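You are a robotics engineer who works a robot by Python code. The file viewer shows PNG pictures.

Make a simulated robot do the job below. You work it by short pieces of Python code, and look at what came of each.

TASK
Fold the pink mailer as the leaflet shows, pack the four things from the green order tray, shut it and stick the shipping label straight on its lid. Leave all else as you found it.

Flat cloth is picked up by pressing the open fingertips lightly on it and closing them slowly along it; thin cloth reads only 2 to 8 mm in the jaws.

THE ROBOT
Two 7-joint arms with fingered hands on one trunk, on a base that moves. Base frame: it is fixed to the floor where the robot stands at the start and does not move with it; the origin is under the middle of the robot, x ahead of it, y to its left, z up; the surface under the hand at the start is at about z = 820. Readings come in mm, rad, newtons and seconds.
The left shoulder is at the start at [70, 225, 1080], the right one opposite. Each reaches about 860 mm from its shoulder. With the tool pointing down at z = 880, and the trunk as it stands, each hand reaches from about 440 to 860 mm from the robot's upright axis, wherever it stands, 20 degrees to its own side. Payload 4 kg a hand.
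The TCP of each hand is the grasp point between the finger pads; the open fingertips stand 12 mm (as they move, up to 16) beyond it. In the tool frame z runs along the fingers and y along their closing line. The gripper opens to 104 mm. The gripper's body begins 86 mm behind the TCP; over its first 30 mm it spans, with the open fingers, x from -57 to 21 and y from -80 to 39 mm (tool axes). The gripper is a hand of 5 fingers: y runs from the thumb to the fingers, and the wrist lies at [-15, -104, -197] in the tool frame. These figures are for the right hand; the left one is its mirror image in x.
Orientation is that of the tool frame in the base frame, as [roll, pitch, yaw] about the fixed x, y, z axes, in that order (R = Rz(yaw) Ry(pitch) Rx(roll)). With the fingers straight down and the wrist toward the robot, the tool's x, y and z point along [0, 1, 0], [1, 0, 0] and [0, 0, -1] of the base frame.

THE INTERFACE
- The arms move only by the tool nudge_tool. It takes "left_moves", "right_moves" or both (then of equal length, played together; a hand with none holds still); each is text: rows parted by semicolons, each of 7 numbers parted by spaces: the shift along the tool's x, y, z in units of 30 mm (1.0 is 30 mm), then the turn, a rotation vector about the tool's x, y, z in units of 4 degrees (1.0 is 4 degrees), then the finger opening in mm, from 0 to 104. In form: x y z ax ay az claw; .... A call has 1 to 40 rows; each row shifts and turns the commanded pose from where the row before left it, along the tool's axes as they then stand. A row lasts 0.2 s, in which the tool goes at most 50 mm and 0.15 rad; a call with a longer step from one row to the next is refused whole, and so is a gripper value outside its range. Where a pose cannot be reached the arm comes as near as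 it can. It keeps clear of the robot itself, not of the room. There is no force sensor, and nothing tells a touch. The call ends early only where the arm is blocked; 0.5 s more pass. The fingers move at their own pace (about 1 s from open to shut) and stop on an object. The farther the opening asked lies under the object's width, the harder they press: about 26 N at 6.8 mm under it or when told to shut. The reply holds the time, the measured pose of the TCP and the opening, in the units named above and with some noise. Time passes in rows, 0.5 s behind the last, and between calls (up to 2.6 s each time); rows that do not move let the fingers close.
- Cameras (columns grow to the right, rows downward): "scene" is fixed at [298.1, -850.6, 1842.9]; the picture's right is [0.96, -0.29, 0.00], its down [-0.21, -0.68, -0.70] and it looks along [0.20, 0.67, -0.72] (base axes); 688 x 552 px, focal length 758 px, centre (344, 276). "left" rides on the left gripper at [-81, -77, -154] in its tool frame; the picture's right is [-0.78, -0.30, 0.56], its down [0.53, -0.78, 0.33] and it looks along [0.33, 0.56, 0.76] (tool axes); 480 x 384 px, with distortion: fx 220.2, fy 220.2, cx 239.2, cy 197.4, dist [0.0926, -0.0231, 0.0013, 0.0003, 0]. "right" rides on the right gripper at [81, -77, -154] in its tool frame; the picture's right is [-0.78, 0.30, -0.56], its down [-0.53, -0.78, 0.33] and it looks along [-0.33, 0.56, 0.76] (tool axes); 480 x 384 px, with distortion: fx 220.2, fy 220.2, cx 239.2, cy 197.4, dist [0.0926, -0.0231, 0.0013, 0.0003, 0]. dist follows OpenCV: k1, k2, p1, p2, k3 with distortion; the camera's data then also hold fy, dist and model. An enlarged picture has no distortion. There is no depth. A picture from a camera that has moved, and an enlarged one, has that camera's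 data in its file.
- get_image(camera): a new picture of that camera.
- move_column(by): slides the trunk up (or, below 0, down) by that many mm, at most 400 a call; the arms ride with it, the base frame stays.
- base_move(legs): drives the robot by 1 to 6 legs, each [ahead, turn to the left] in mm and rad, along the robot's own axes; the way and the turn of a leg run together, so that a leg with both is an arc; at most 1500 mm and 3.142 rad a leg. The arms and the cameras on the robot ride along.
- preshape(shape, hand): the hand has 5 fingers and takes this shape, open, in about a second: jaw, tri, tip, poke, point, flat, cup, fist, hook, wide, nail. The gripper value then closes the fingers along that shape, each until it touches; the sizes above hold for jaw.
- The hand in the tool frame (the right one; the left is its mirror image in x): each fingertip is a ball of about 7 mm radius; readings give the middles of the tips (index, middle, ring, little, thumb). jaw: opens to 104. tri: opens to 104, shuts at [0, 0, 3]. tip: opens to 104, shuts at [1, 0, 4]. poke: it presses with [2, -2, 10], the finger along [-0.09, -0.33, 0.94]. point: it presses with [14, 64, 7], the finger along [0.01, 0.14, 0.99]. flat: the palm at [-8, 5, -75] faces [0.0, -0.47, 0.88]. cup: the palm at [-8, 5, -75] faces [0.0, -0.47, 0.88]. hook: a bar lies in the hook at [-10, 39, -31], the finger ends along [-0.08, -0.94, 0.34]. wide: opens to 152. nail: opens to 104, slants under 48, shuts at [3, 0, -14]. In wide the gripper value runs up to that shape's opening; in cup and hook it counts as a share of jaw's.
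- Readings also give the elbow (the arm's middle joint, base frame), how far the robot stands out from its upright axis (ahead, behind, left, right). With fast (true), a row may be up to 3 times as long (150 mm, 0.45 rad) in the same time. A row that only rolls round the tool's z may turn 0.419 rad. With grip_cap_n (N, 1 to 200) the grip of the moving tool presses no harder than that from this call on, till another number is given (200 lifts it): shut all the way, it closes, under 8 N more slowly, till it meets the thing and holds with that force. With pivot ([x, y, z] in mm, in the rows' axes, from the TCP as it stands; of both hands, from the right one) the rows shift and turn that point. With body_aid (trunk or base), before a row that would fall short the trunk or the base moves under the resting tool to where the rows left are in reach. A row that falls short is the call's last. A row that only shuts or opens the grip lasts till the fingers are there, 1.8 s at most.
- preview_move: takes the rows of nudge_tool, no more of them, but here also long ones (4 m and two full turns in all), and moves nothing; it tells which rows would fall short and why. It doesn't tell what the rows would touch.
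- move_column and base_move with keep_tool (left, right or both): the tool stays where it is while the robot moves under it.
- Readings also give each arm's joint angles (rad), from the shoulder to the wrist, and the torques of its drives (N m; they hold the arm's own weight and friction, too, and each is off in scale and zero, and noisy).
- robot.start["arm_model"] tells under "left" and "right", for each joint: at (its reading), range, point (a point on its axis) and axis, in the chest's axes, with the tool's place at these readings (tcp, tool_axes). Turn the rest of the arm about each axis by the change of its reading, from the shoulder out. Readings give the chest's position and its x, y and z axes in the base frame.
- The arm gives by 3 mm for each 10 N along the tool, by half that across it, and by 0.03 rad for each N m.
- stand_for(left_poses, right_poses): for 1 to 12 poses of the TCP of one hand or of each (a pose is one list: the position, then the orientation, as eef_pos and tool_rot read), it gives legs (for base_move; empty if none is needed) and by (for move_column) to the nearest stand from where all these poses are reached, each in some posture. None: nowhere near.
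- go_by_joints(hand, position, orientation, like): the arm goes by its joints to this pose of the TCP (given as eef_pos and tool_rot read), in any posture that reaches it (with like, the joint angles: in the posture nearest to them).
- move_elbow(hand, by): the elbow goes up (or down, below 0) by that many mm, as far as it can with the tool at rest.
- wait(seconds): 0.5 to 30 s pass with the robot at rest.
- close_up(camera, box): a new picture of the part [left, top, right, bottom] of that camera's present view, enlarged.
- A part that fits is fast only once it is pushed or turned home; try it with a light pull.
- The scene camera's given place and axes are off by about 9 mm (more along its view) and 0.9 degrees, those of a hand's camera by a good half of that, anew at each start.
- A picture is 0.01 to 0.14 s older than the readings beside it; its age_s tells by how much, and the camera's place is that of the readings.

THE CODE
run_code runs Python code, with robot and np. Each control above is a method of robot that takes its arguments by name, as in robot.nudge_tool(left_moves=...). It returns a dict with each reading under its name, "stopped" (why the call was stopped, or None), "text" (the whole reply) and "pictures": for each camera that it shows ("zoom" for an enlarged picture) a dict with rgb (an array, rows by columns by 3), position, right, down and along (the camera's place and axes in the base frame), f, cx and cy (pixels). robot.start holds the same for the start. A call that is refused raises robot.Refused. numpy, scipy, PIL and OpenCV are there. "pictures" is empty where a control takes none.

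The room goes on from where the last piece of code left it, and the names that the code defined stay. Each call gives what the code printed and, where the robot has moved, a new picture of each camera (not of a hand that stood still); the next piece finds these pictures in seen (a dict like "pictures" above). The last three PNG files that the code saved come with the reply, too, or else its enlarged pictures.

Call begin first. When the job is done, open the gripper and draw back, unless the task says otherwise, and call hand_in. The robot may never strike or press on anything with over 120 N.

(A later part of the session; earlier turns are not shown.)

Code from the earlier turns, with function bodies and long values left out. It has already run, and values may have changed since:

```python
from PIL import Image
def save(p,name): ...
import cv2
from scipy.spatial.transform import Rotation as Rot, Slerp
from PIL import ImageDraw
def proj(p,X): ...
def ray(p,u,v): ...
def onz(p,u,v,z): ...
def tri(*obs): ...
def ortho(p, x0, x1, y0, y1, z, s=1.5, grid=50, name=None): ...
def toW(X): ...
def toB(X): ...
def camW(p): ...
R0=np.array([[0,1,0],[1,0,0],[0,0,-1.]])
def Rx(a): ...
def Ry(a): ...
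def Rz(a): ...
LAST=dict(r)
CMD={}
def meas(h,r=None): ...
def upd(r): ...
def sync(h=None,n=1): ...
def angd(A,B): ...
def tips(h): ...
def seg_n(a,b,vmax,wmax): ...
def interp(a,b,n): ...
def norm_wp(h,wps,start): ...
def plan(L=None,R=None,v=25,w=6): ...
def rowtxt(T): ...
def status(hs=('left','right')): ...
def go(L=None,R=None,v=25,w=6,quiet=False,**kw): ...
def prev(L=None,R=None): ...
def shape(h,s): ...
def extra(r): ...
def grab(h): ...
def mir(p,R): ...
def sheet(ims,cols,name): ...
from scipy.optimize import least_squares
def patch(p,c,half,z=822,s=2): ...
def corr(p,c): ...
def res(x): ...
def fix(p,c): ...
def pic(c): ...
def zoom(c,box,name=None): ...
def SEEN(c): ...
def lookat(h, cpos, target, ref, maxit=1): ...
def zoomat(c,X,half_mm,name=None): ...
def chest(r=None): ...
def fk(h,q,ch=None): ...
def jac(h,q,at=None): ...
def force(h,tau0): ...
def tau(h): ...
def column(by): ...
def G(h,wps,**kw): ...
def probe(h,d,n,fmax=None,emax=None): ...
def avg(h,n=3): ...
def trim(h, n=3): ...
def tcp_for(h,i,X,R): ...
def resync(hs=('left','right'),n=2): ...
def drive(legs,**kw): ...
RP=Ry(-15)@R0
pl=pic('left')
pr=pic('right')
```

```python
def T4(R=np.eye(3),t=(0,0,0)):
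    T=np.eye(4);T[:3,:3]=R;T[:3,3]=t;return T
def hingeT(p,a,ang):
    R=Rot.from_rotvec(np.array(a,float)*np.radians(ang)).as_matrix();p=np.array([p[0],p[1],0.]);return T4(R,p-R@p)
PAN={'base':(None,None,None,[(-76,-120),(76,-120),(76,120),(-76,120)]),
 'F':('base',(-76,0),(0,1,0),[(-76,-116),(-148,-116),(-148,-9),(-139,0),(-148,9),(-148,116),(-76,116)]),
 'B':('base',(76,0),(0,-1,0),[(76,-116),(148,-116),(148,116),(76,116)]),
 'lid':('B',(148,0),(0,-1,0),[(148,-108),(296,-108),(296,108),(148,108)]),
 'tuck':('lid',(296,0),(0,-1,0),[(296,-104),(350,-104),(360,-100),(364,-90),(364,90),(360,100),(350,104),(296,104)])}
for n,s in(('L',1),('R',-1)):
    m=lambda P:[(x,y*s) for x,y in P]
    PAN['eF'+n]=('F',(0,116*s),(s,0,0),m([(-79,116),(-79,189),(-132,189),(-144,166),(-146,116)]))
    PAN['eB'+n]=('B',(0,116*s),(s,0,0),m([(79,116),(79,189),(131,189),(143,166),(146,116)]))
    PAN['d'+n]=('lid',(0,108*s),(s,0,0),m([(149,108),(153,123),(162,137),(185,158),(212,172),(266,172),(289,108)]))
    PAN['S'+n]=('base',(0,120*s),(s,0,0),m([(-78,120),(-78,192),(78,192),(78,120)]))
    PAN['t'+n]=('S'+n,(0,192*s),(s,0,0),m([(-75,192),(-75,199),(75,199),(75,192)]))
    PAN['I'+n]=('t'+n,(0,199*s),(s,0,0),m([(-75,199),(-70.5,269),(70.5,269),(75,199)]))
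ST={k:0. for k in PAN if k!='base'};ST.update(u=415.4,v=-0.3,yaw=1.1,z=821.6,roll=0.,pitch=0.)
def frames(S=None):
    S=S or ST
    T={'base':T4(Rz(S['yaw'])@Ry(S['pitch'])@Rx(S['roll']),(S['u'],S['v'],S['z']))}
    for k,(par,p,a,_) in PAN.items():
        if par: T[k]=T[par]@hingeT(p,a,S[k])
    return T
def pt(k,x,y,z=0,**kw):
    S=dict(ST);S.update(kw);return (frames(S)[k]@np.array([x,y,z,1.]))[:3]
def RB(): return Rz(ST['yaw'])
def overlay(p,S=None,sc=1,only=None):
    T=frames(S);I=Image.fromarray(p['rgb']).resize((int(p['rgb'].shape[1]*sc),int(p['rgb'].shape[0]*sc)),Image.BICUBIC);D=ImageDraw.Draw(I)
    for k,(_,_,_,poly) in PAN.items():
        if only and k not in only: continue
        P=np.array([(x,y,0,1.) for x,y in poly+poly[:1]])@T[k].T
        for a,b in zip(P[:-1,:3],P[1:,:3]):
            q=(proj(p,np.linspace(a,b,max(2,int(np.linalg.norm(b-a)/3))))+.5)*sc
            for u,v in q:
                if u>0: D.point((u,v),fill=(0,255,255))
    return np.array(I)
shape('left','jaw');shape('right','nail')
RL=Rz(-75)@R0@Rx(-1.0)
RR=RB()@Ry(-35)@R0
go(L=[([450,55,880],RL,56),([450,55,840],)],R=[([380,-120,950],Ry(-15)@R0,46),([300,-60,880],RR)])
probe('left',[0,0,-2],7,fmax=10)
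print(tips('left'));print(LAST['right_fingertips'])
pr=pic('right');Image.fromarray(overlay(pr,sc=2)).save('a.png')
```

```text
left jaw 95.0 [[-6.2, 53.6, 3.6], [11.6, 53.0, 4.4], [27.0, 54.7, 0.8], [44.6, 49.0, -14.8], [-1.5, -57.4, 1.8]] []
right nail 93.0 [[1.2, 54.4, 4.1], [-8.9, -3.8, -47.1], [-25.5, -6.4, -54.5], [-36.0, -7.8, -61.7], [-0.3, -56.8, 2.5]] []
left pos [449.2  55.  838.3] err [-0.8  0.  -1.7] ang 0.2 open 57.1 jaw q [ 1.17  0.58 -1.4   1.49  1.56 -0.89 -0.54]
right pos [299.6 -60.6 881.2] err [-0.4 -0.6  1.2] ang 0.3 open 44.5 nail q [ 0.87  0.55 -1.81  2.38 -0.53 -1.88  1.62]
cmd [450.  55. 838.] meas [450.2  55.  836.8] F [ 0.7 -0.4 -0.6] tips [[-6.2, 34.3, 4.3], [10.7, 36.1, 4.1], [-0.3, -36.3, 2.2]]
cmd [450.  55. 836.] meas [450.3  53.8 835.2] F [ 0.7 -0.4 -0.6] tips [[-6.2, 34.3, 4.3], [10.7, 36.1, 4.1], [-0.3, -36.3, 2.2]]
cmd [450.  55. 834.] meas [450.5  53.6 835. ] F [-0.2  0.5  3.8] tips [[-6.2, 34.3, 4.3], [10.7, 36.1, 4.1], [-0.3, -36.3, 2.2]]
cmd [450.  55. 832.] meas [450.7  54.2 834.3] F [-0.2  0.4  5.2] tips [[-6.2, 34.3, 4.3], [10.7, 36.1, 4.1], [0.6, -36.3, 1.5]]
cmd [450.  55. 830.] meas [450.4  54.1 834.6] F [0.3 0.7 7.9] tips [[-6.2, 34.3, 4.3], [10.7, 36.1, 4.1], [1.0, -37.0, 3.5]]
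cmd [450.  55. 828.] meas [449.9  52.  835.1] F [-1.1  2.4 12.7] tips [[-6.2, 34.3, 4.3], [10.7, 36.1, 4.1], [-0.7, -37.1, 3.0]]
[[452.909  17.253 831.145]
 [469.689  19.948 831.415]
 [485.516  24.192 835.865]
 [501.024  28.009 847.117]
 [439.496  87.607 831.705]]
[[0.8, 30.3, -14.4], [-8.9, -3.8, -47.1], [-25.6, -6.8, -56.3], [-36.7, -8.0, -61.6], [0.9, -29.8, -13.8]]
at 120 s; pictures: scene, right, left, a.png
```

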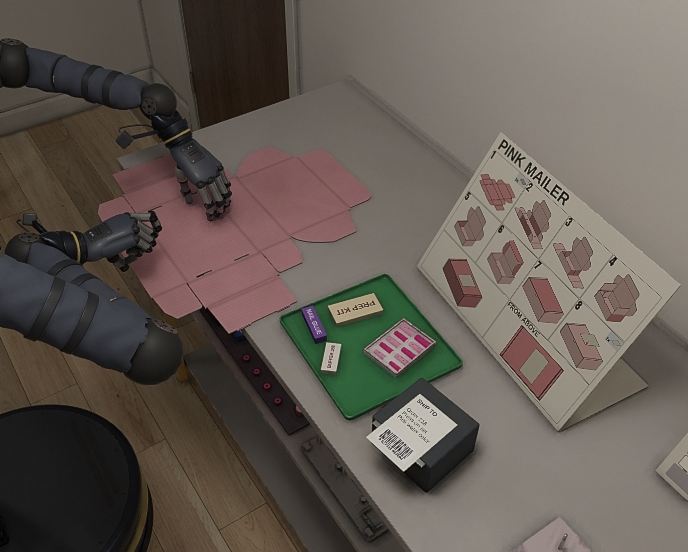

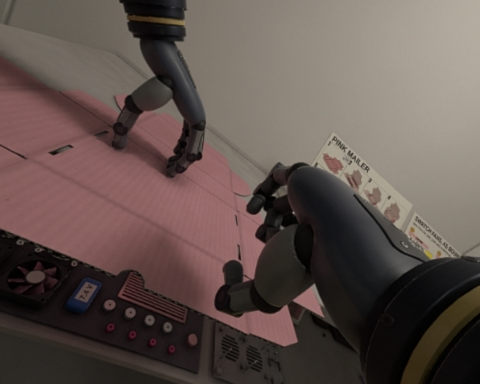

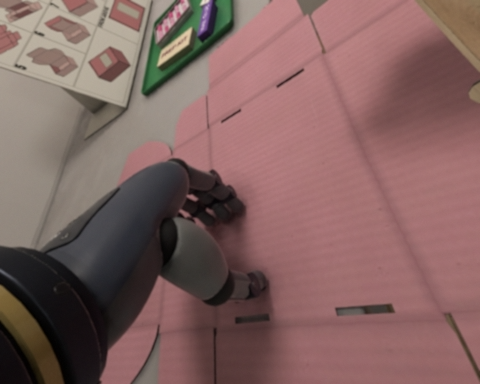

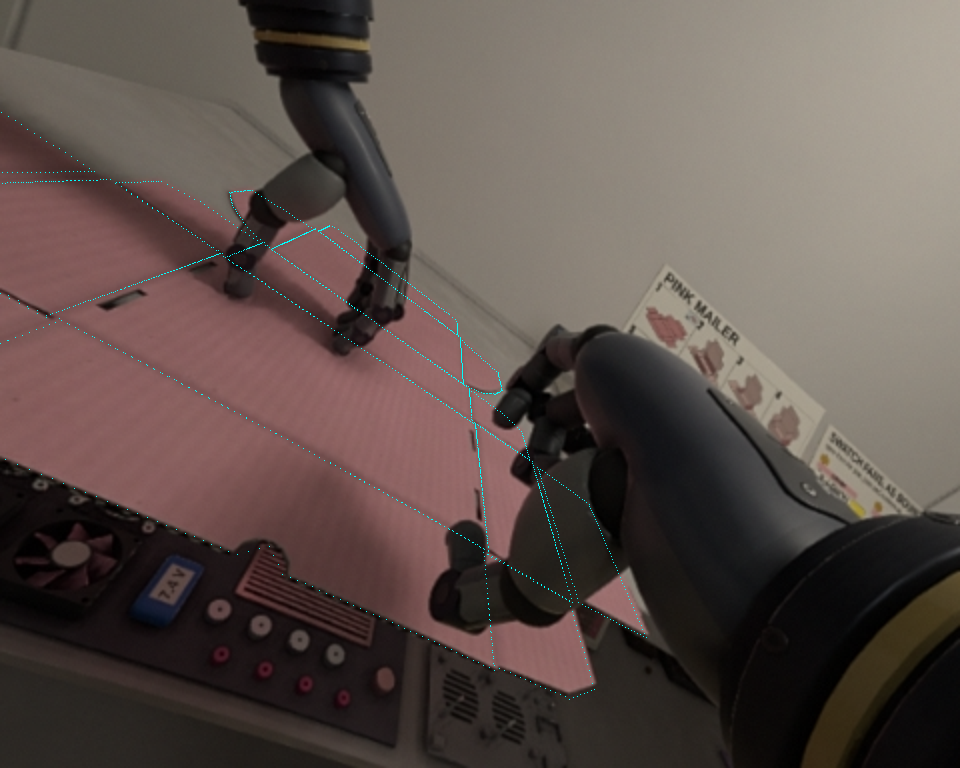

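```python
def thumb(h,X,R): return (tcp_for(h,4,X,R),R)
def index(h,X,R): return (tcp_for(h,0,X,R),R)
def Fpose(a,r=60,off=-8.5,y=-55):
    tilt=np.interp(a,[0,45,90,140],[-33,-22,-8,5])
    return thumb('right',pt('F',-76-r,y,off,F=a),RB()@Ry(tilt)@R0)
path=[thumb('right',[253,-56,850],RR),thumb('right',[253,-56,808],RR),Fpose(0,off=-13)]+[Fpose(a) for a in range(0,46,9)]
t=prev(R=path+[Fpose(a) for a in range(55,136,20)]);print(t)
if t.startswith('every'):
    go(R=path,v=12)
    pr=pic('right');S=dict(ST,F=45);Image.fromarray(overlay(pr,S,sc=2,only=['base','F','eFL','eFR'])).save('a.png')
```

```text
every row is in reach
right fingertips at the last pose, as now bent (base frame): [[380.0, 265.0, 867.0], [352.0, 246.0, 902.0], [354.0, 230.0, 911.0], [357.0, 218.0, 917.0], [322.0, 248.0, 871.0]]
right pos [323.  -58.2 857.1] err [-1.9 -0.2  0.7] ang 0.1 open 45.9 nail q [ 0.79  0.57 -1.55  2.31 -0.23 -1.71  1.51]
at 124 s; pictures: scene, right, left, a.png
```

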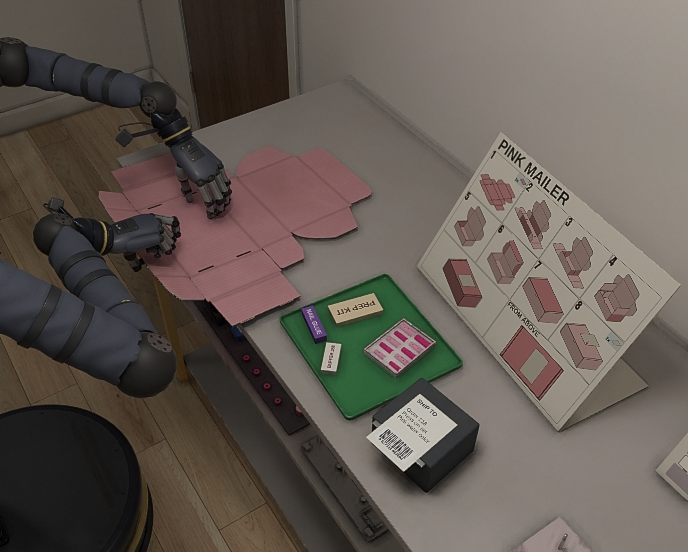

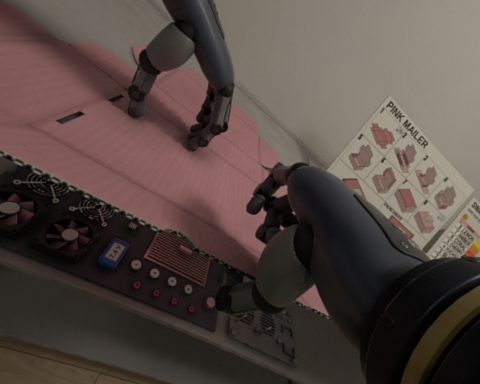

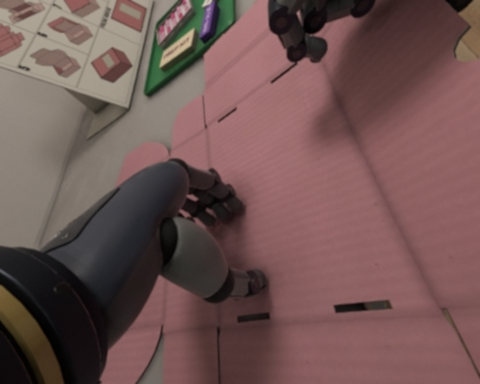

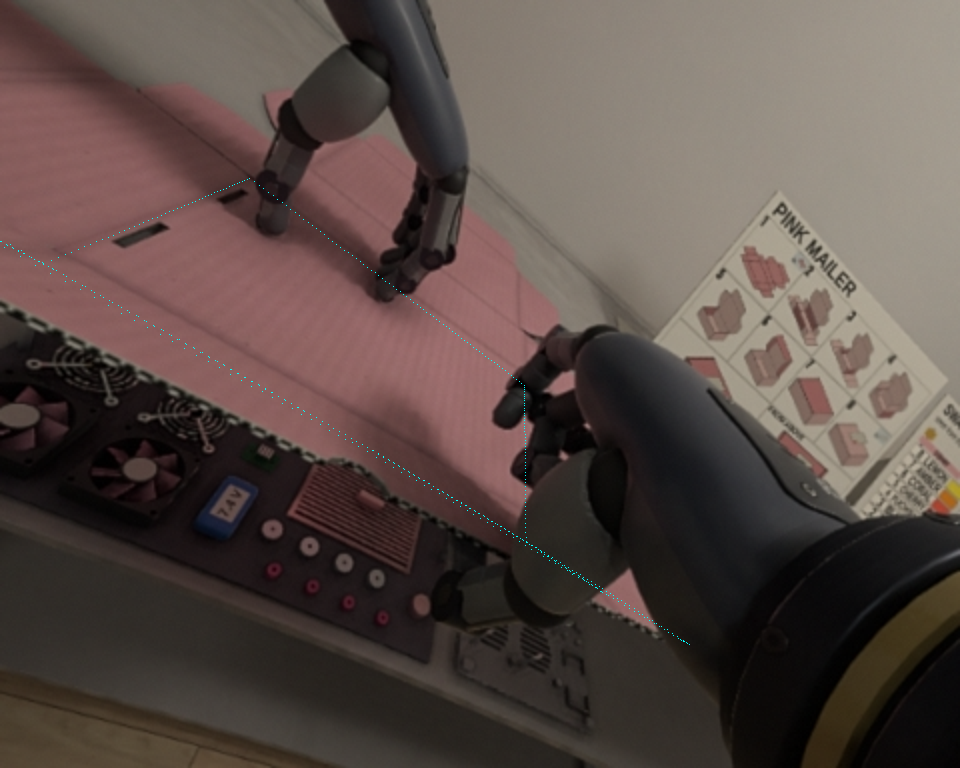

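```python
status();print(tips('left'),tips('right')[4],LAST['right_fingertips'][4])
zoomat('scene',[400,-50,840],220,'a.png');
go(R=[Fpose(a) for a in (36,27,18,9,0)]+[Fpose(0,off=-14)],v=12)
pr=pic('right');Image.fromarray(overlay(pr,sc=2,only=['base','F','eFL','eFR'])).save('b.png')
```

```text
left pos [450.9  52.7 838.9] err [ 0.9 -2.3 10.9] ang 0.7 open 56.9 jaw q [ 1.18  0.56 -1.42  1.48  1.57 -0.89 -0.53]
right pos [323.  -58.2 857.1] err [-1.9 -0.2  0.7] ang 0.1 open 45.9 nail q [ 0.79  0.57 -1.55  2.31 -0.23 -1.71  1.51]
[[454.544  17.434 836.669]
 [470.875  20.695 835.283]
 [486.667  25.019 839.782]
 [502.12   28.915 851.083]
 [440.182  87.647 836.17 ]] [289.243 -58.746 859.918] [0.1, -30.2, -15.3]
right pos [315.4 -55.6 812.6] err [1.2 1.7 1.4] ang 0.2 open 45.9 nail q [ 0.69  0.56 -1.72  2.17 -0.61 -1.66  1.66]
at 126 s; pictures: scene, right, left, a.png, b.png
```

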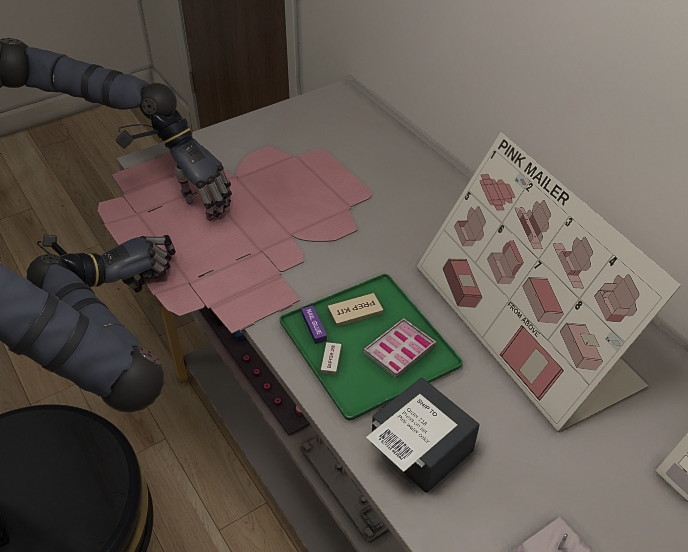

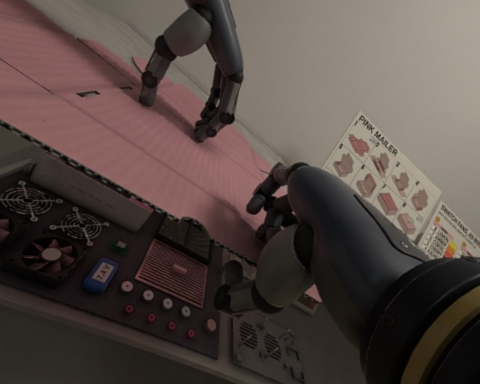

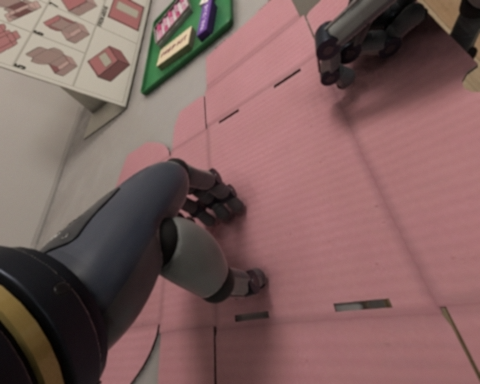

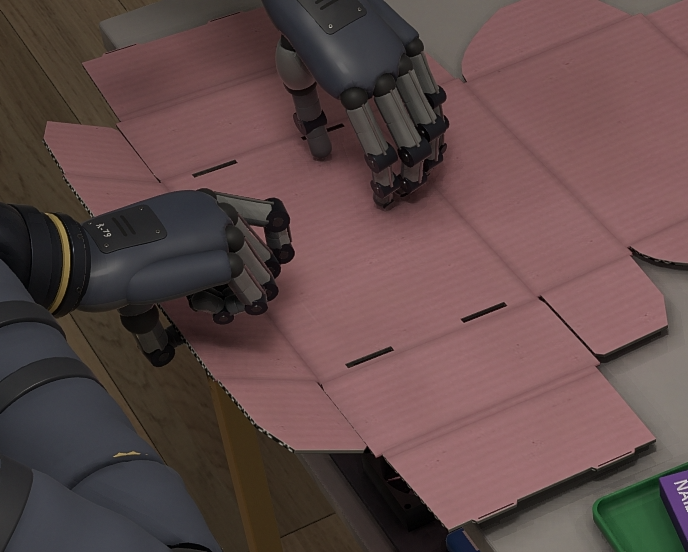

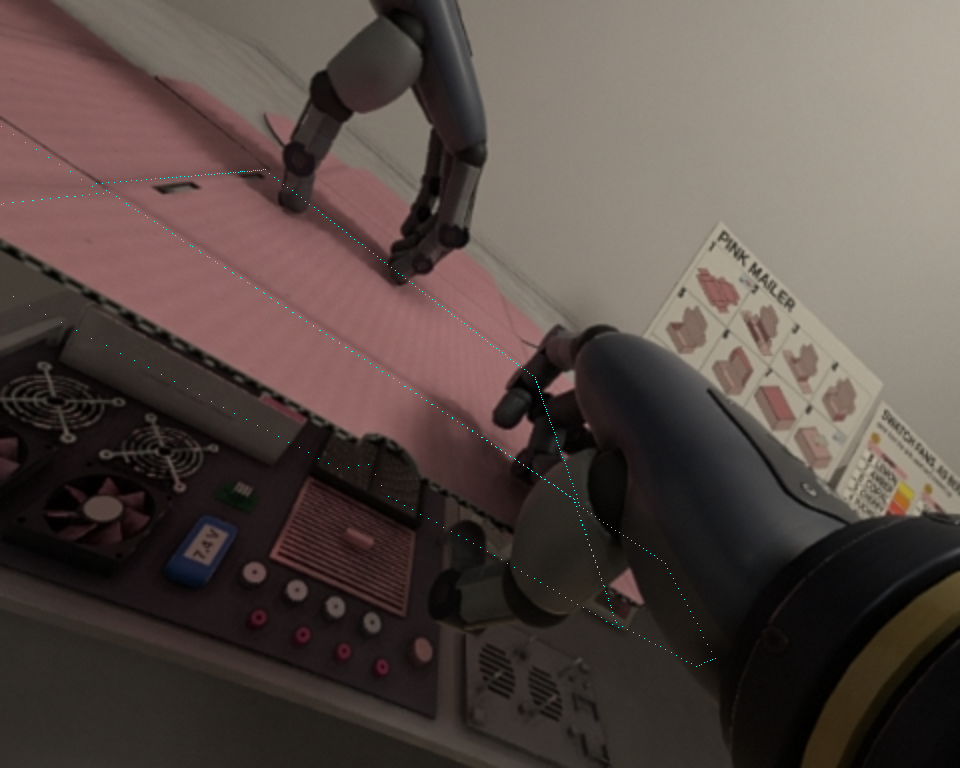

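```python
RL=Rz(-84)@R0@Rx(-1.0)
go(L=[(CMD['left'][0]+[0,0,25],),([398,58,853],RL,80),([398,58,838],),([398,58,824],)],v=10)
print(tips('left'))
go(R=[Fpose(a,r=61) for a in range(0,91,9)],v=12)
print(tips('left')[[0,4]])
pr=pic('right');pl=pic('left');S=dict(ST,F=90);only=['base','F','eFL','eFR']
sheet([overlay(pr,S,sc=1.6,only=only),overlay(pl,S,sc=1.6,only=only)],2,'a.png')
```

```text
left pos [398.5  56.6 833.7] err [ 0.5 -1.4  9.7] ang 0.8 open 77.7 jaw q [ 1.15  0.64 -1.44  1.64  1.59 -0.9  -0.63]
[[397.984  11.106 829.603]
 [414.243  12.202 831.207]
 [430.583  12.329 834.923]
 [446.06   13.608 849.717]
 [392.999 105.95  830.873]]
right pos [364.9 -54.5 874.7] err [-0.1  2.4  2.1] ang 0.4 open 45.2 nail q [ 0.91  0.55 -1.32  2.18  0.25 -1.66  1.37]
[[398.433  12.089 831.148]
 [393.056 105.409 832.044]]
at 132 s; pictures: scene, right, left, a.png
```

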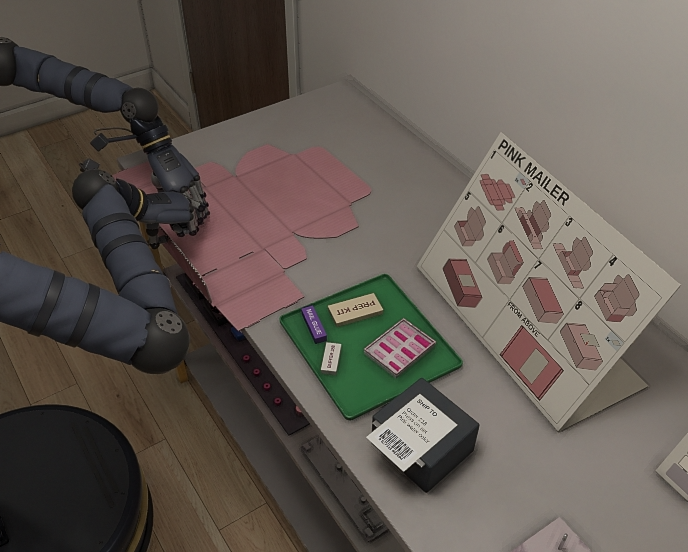

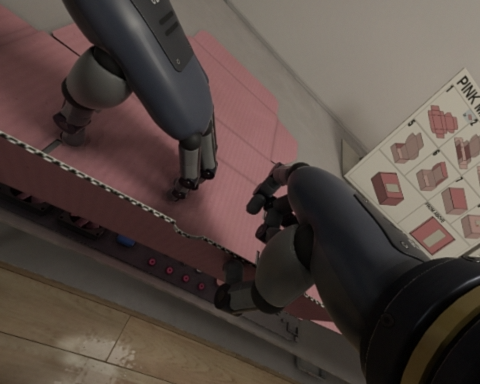

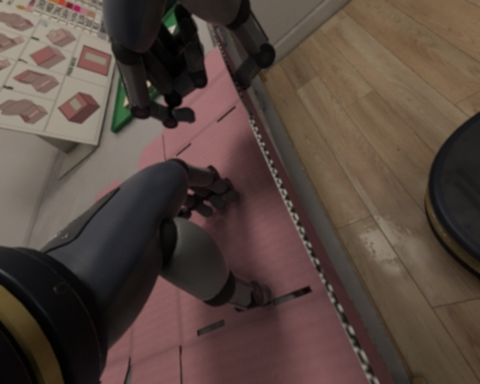

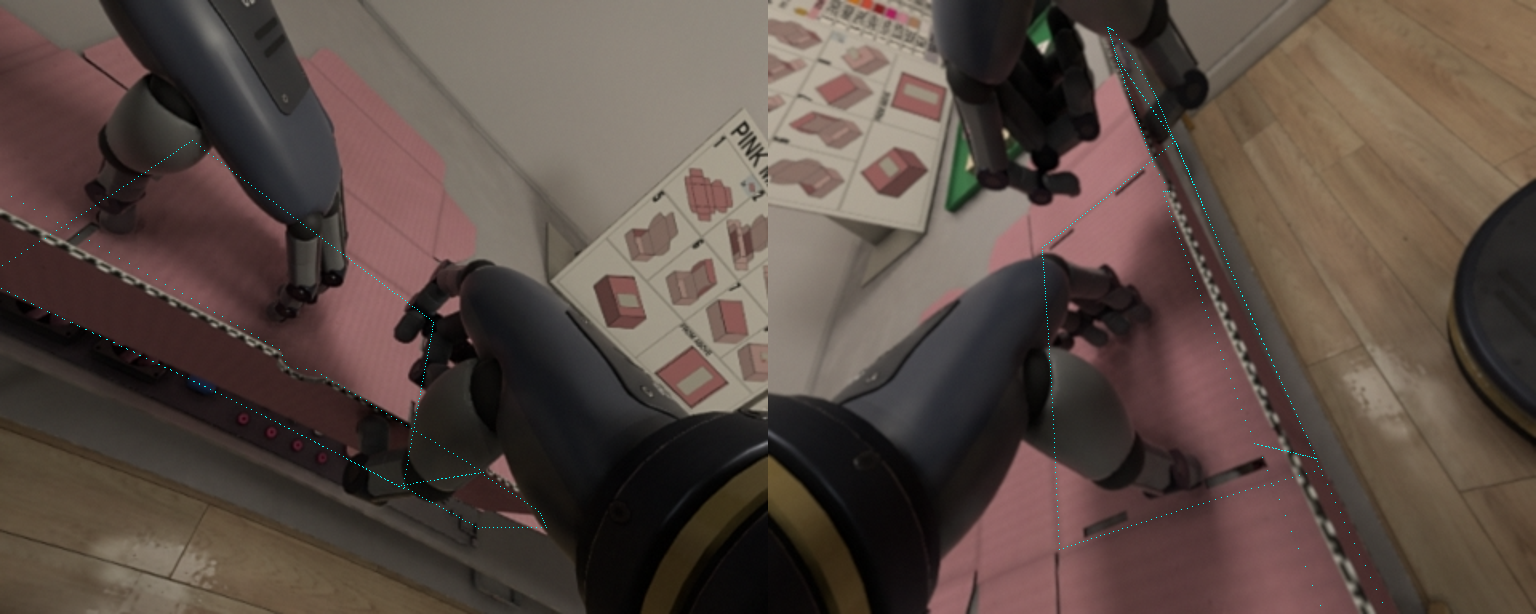

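```python
def fit(obs,keys,S=None,prior=None):
    # obs: (picture, panel, (x,y) or ((x,y),(x,y)) line, (u,v))
    S0=dict(S or ST)
    def rs(x):
        S=dict(S0);S.update(zip(keys,x));T=frames(S);out=[]
        for p,k,xy,uv in obs:
            xy=np.array(xy,float)
            if xy.ndim==1:
                out+=list(proj(p,(T[k]@[xy[0],xy[1],0,1])[:3])-uv)
            else:
                a,b=[(T[k]@[q[0],q[1],0,1])[:3] for q in xy];o,d=ray(p,*uv)
                n=np.cross(b-a,d);n/=np.linalg.norm(n);dist=np.linalg.norm(np.cross(b-a,a-o))/np.linalg.norm(b-a)
                out.append(n@(a-o)/dist*p['f'])
        out+=[(x[i]-S0[k])*0.01 for i,k in enumerate(keys)]
        return out
    s=least_squares(rs,[S0[k] for k in keys]);S0.update(zip(keys,s.x))
    print({k:round(float(S0[k]),1) for k in keys},'res',np.round(s.fun[:-len(keys)],1));return S0
def slots(p,S=None,show=False):
    S=S or ST;out=[]
    for x in(-40,40):
        for y in(-113.7,113.7):
            c=(frames(S)['base']@[x,y,0,1])[:3]
            im=ortho(p,c[0]-32,c[0]+32,c[1]-18,c[1]+18,S['z']+0.5,s=2,grid=0).astype(np.float32)
            if (im.sum(-1)<8).mean()>0.1: continue
            g=(im[...,0]-im[...,1])
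            T=np.ones((80,24),np.float32);T[9:71,8:16]=0
            m=cv2.matchTemplate(g,cv2.GaussianBlur(T,(0,0),1.5),cv2.TM_CCOEFF_NORMED);_,mx,_,(a,b)=cv2.minMaxLoc(m)
            X=np.array([c[0]+32-(b+40)/2,c[1]+18-(a+12)/2,S['z']+0.5])
            if show: print((x,y),X,round(mx,2))
            if mx>0.65: out.append((p,'base',(x,y),proj(p,X-[0,0,0.5])))
    return out
go(R=[Fpose(a,r=61) for a in (81,72,63,54,45)],v=12)
pr=pic('right');pl=pic('left')
ob=slots(pr,show=True)+slots(pl,show=True)
ST=fit(ob,['u','v','yaw'])
S=dict(ST,F=65)
sheet([overlay(pr,S,sc=1.6,only=only),overlay(pl,S,sc=1.6,only=only)],2,'a.png')
```

```text
right pos [324.5 -55.3 858.1] err [0.1 2.6 2.4] ang 0.1 open 46.0 nail q [ 0.8   0.56 -1.54  2.3  -0.22 -1.72  1.5 ]
(-40, -113.7) [ 368.09  -126.247  822.1  ] 0.24
(-40, 113.7) [372.225 110.111 822.1  ] 0.75
(40, -113.7) [ 455.575 -102.711  822.1  ] 0.3
(40, 113.7) [450.71  115.647 822.1  ] 0.36
(-40, -113.7) [ 386.59  -114.747  822.1  ] 0.83
(-40, 113.7) [372.225 110.611 822.1  ] 0.69
(40, -113.7) [ 462.575 -110.211  822.1  ] 0.5
(40, 113.7) [450.21  115.647 822.1  ] 0.86
{'u': 419.3, 'v': -0.5, 'yaw': 3.8} res [-0.6 -0.  -0.4 -0.7  0.4 -0.6 -1.3  0.4]
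at 133 s; pictures: scene, right, a.png
```

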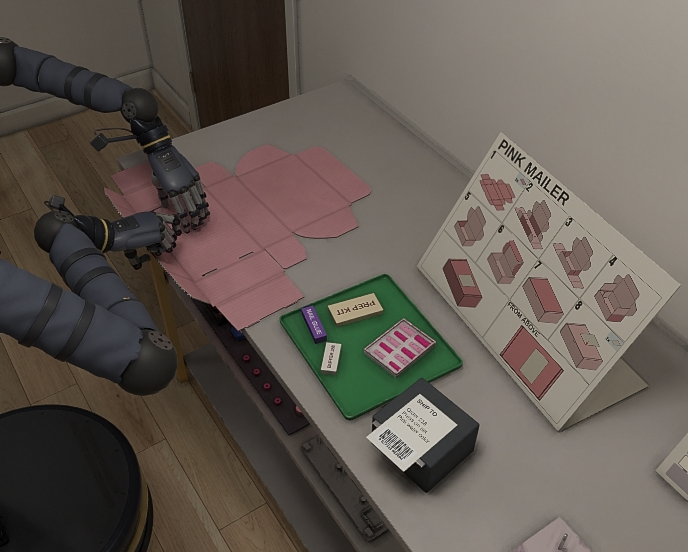

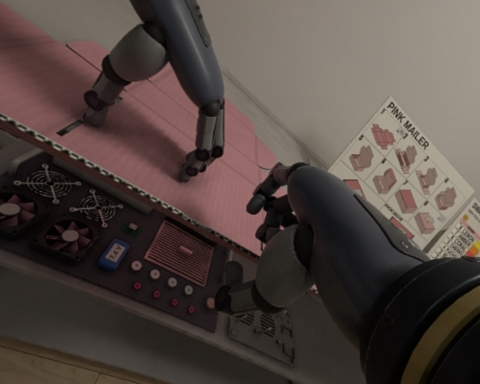

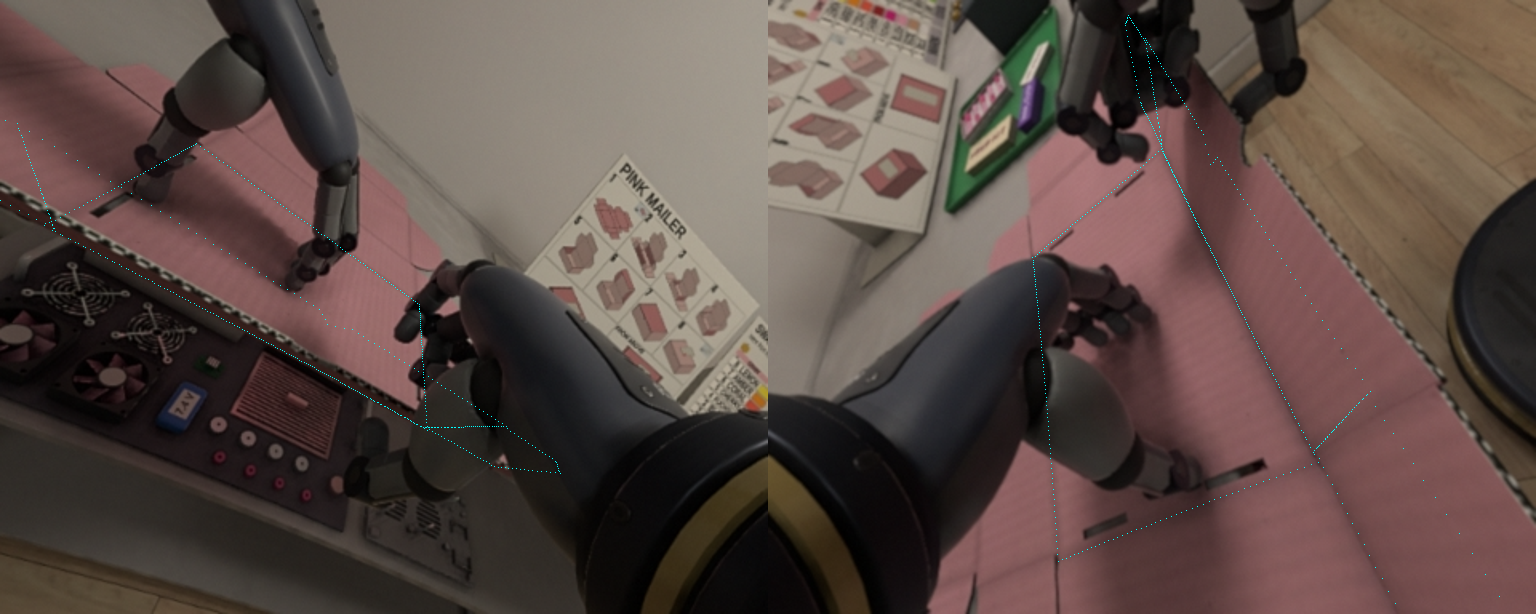

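```python
Ftop=((-148,-100),(-148,100))
fit([(pl,'F',(-148,116),(420,239)),(pl,'F',Ftop,(312,97))],['F'])
go(R=[Fpose(a,r=61) for a in (36,28)],v=12)
pl=pic('left');Image.fromarray(overlay(pl,dict(ST,F=45),sc=2,only=only)).save('a.png')
upd(robot.wait(seconds=5))
pl2=pic('left');Image.fromarray(overlay(pl2,dict(ST,F=45),sc=2,only=only)).save('b.png')
```

```text
{'F': -39.0} res [13.  20.8 -5.6]
right pos [323.9 -61.2 842.4] err [-0.   1.7 -0.1] ang 0.2 open 46.0 nail q [ 0.78  0.62 -1.62  2.28 -0.36 -1.62  1.56]
at 139 s; pictures: scene, right, left, a.png, b.png
```

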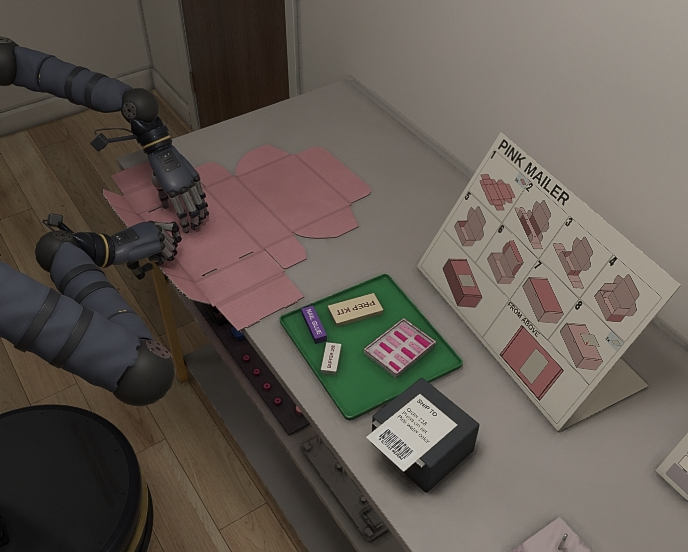

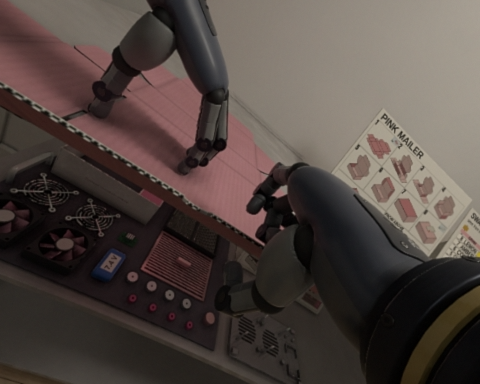

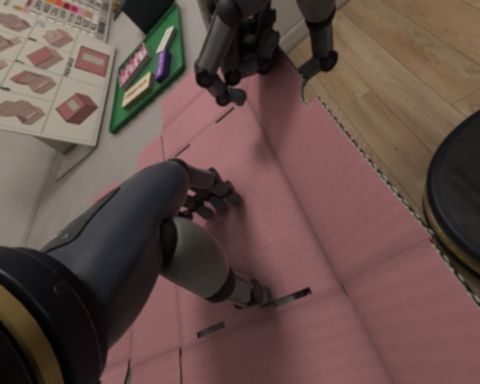

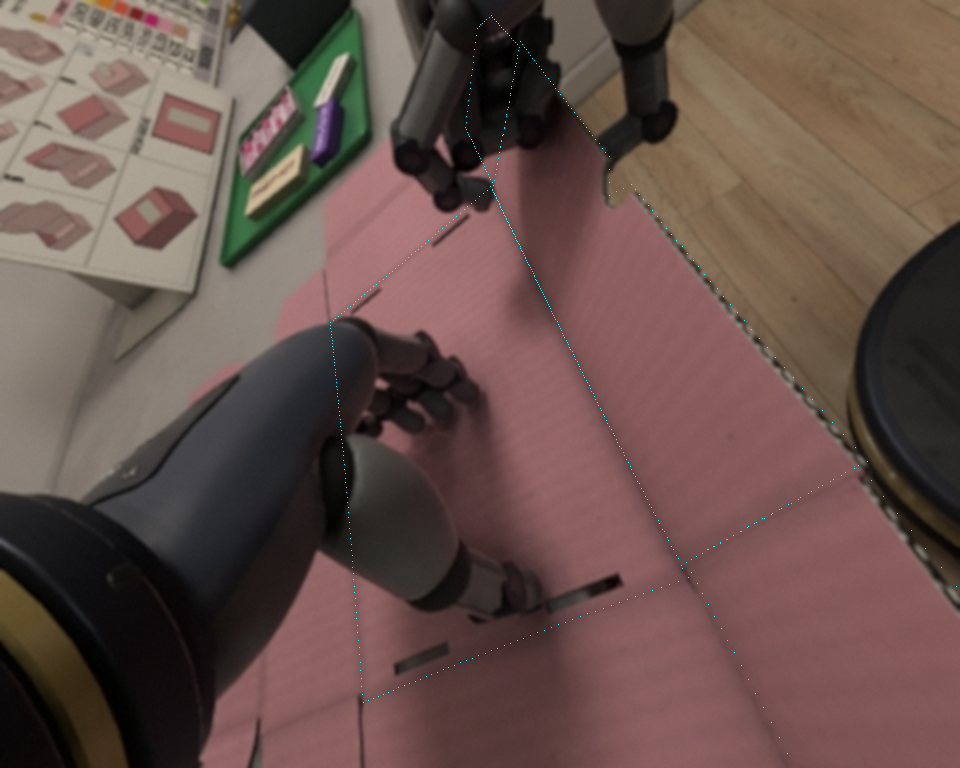

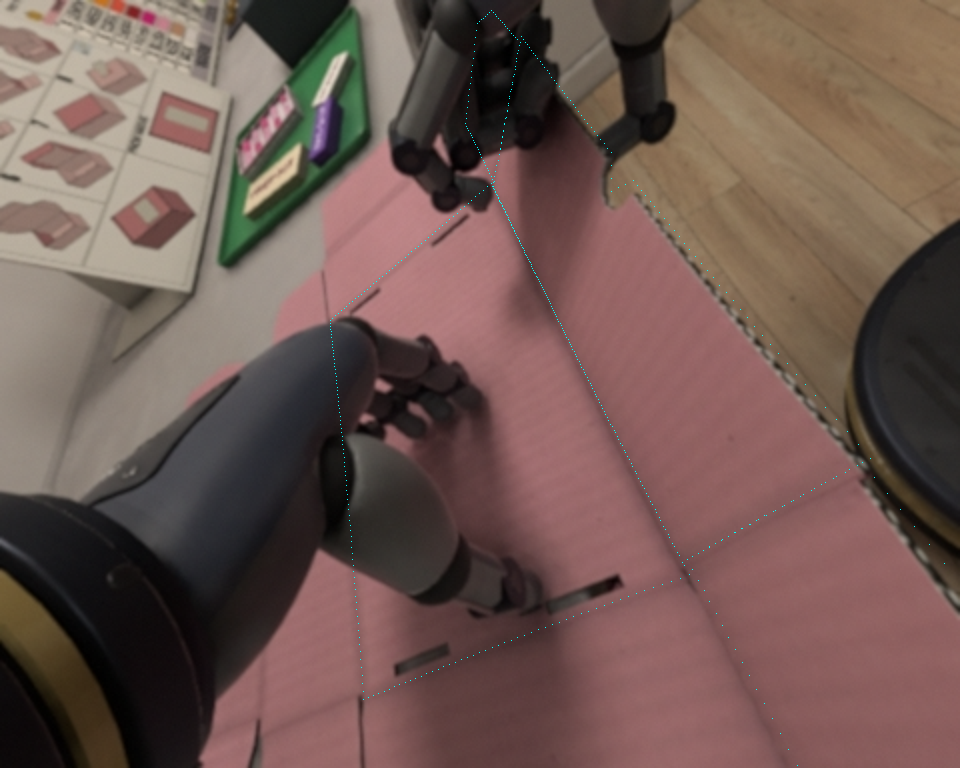

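```python
ST['F']=46
def Fpose(a,r=60,off=-8.5,y=-55):
    tilt=np.interp(a,[0,45,90,130,170],[-33,-22,-8,-5,-15])
    return thumb('right',pt('F',-76-r,y,off,F=a),RB()@Ry(tilt)@R0)
go(R=[Fpose(38,r=61)],v=12)
go(L=[(CMD['left'][0]+[0,0,25],),([450,52,853],RL,84),([450,52,838],),([450,52,823],)],v=10)
print(tips('left')[[0,4]])
go(R=[Fpose(a,r=61) for a in range(49,131,9)],v=12)
print(tips('left')[[0,4]],tips('right')[4])
pl=pic('left');S=fit(slots(pl,show=True),['u','v','yaw'])
Image.fromarray(overlay(pl,dict(S,F=130),sc=2,only=only)).save('a.png')
go(R=[Fpose(a,r=61) for a in range(121,66,-9)],v=12)
pl2=pic('left');pr2=pic('right');ST=fit(slots(pl2,show=True)+slots(pr2),['u','v','yaw'])
Image.fromarray(overlay(pl2,dict(ST,F=85),sc=2,only=only)).save('b.png')
```

```text
right pos [328.8 -60.8 851.9] err [0.4 1.8 1.1] ang 0.2 open 46.0 nail q [ 0.8   0.62 -1.58  2.3  -0.26 -1.63  1.52]
left pos [450.5  48.  833.3] err [ 0.5 -4.  10.3] ang 0.5 open 81.9 jaw q [ 1.15  0.52 -1.38  1.39  1.66 -0.97 -0.78]
[[450.058  -0.904 829.916]
 [443.767 101.346 830.855]]
right pos [409.3 -55.6 864.3] err [-2.5  1.4  3.2] ang 0.4 open 45.3 nail q [ 0.97  0.55 -1.32  2.01  0.38 -1.49  1.28]
[[450.694   2.839 830.161]
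 [445.724  99.725 830.208]] [378.407 -55.4   876.931]
(-40, -113.7) [ 398.453 -111.075  822.1  ] 0.34
(-40, 113.7) [366.315 106.32  822.1  ] 0.51
(40, -113.7) [ 475.275 -108.75   822.1  ] 0.67
(40, 113.7) [454.638 115.646 822.1  ] 0.85
{'u': 425.5, 'v': -1.2, 'yaw': 5.4} res [-0.6 -0.7  0.1  0.2]
right pos [349.  -62.3 869.1] err [0.8 0.5 1.7] ang 0.2 open 46.1 nail q [ 0.87  0.61 -1.44  2.27  0.05 -1.61  1.44]
(-40, -113.7) [ 395.453 -117.575  822.1  ] 0.83
(-40, 113.7) [374.815 108.32  822.1  ] 0.87
(40, -113.7) [ 475.275 -109.75   822.1  ] 0.79
(40, 113.7) [454.138 115.146 822.1  ] 0.84
{'u': 425.0, 'v': -1.4, 'yaw': 5.3} res [-0.2 -0.3  0.  -0.3 -0.1 -0.6 -0.1  0.7]
at 148 s; pictures: scene, right, left, a.png, b.png
```

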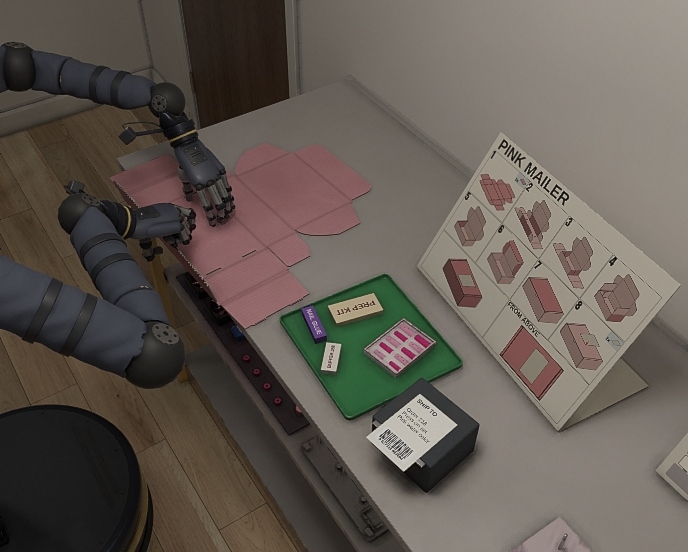

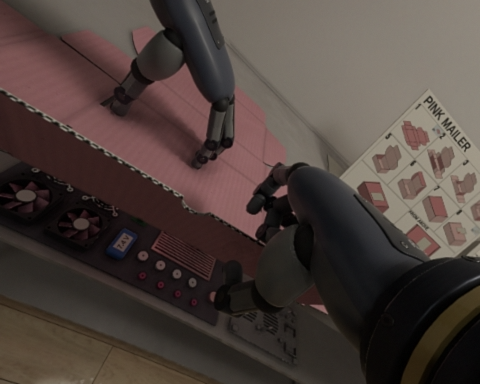

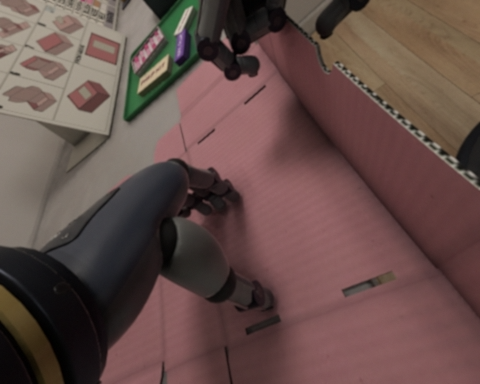

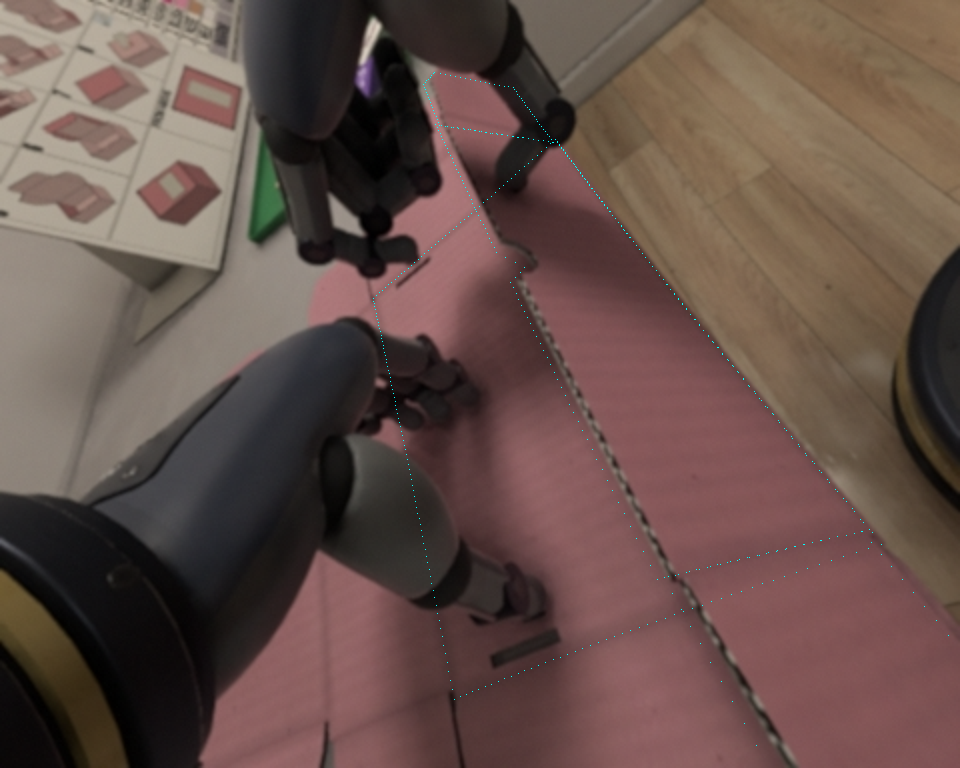

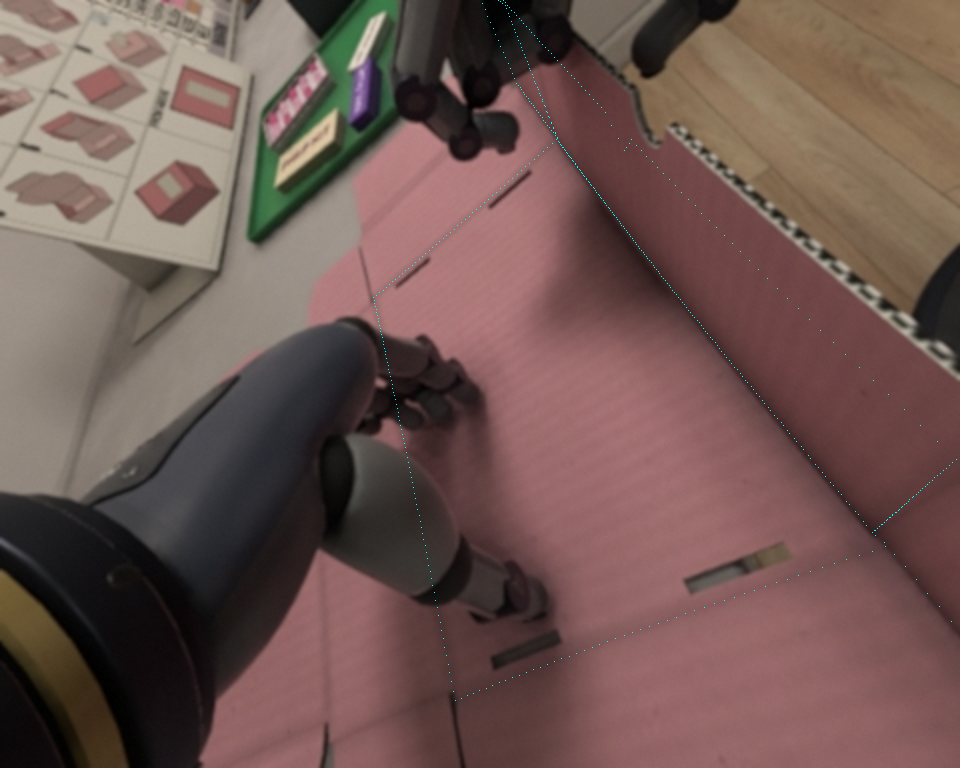

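```python
fit([(pl,'F',Ftop,(300,220)),(pl,'F',Ftop,(380,355))],['F'],dict(S,F=128))
ST=fit([(pl2,'F',Ftop,(340,65)),(pl2,'F',Ftop,(470,179)),(pr2,'F',Ftop,(20,101)),(pr2,'F',Ftop,(180,197))],['F'],dict(ST,F=80))
upd(robot.wait(seconds=10))
pl2=pic('left')
Image.fromarray(overlay(pl2,ST,sc=2,only=only)).save('b.png')
```

```text
{'F': 124.5} res [ 2.8 -2.8]
{'F': 76.5} res [ 0.9  2.3 -1.5 -3. ]
at 158 s; pictures: scene, left, b.png
```

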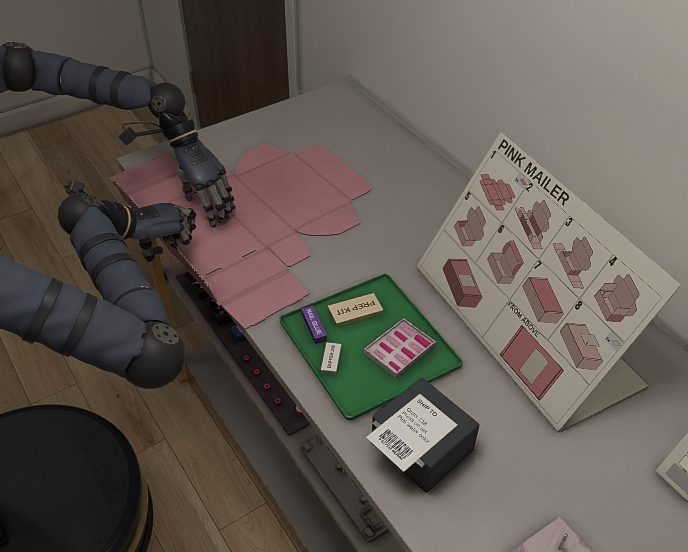

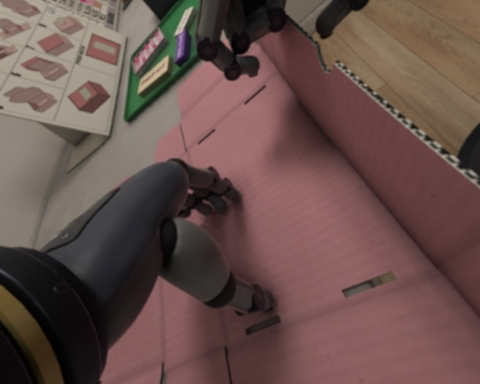

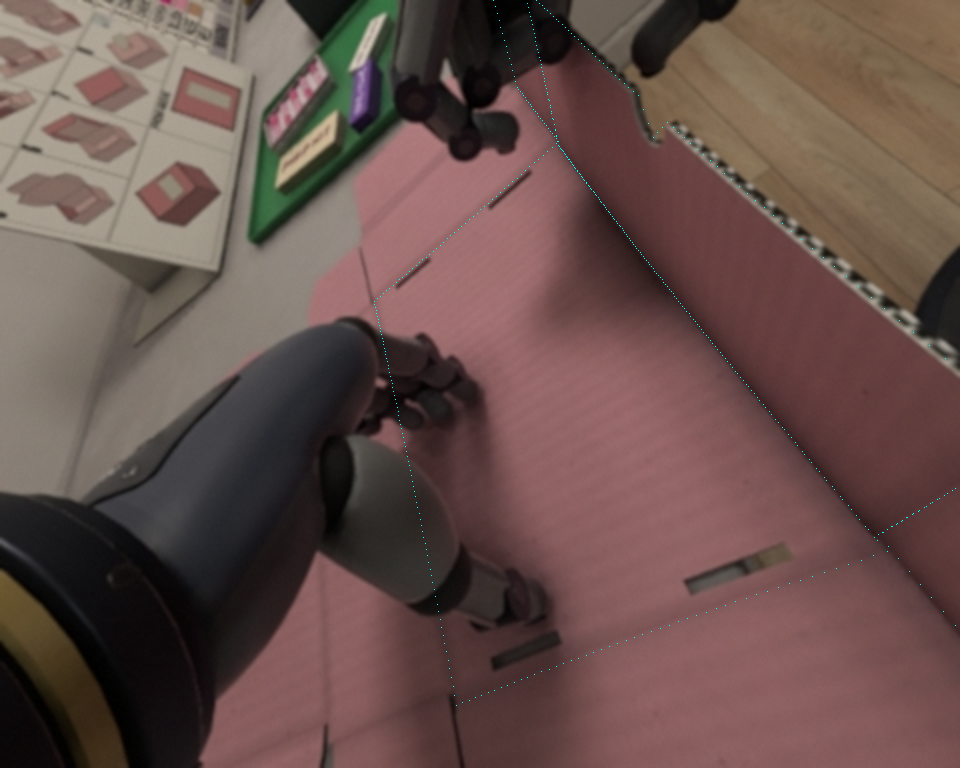

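```python
go(R=[Fpose(a,r=61) for a in list(range(76,140,9))+[146]],v=12)
pl=pic('left');S=fit(slots(pl),['u','v','yaw'])
Image.fromarray(overlay(pl,dict(S,F=144),sc=2,only=only)).save('a.png')
go(R=[Fpose(a,r=61) for a in range(137,78,-9)],v=12)
pl2=pic('left');pr2=pic('right');ST=fit(slots(pl2)+slots(pr2),['u','v','yaw'])
Image.fromarray(overlay(pl2,dict(ST,F=90),sc=2,only=only)).save('b.png')
```

```text
right pos [429.2 -56.3 859.1] err [-3.8 -0.4  5.7] ang 0.4 open 45.5 nail q [ 0.98  0.56 -1.35  1.96  0.32 -1.4   1.28]
{'u': 425.5, 'v': -0.1, 'yaw': 4.8} res [ 0. -0.]
right pos [369.9 -59.2 873.1] err [-0.5  2.7  1.1] ang 0.3 open 46.1 nail q [ 0.94  0.61 -1.38  2.2   0.24 -1.55  1.37]
{'u': 430.2, 'v': -2.4, 'yaw': 8.0} res [-0.6  0.  -0.2  0.1  0.3 -0.8  0.4  0.3]
at 162 s; pictures: scene, right, a.png, b.png
```

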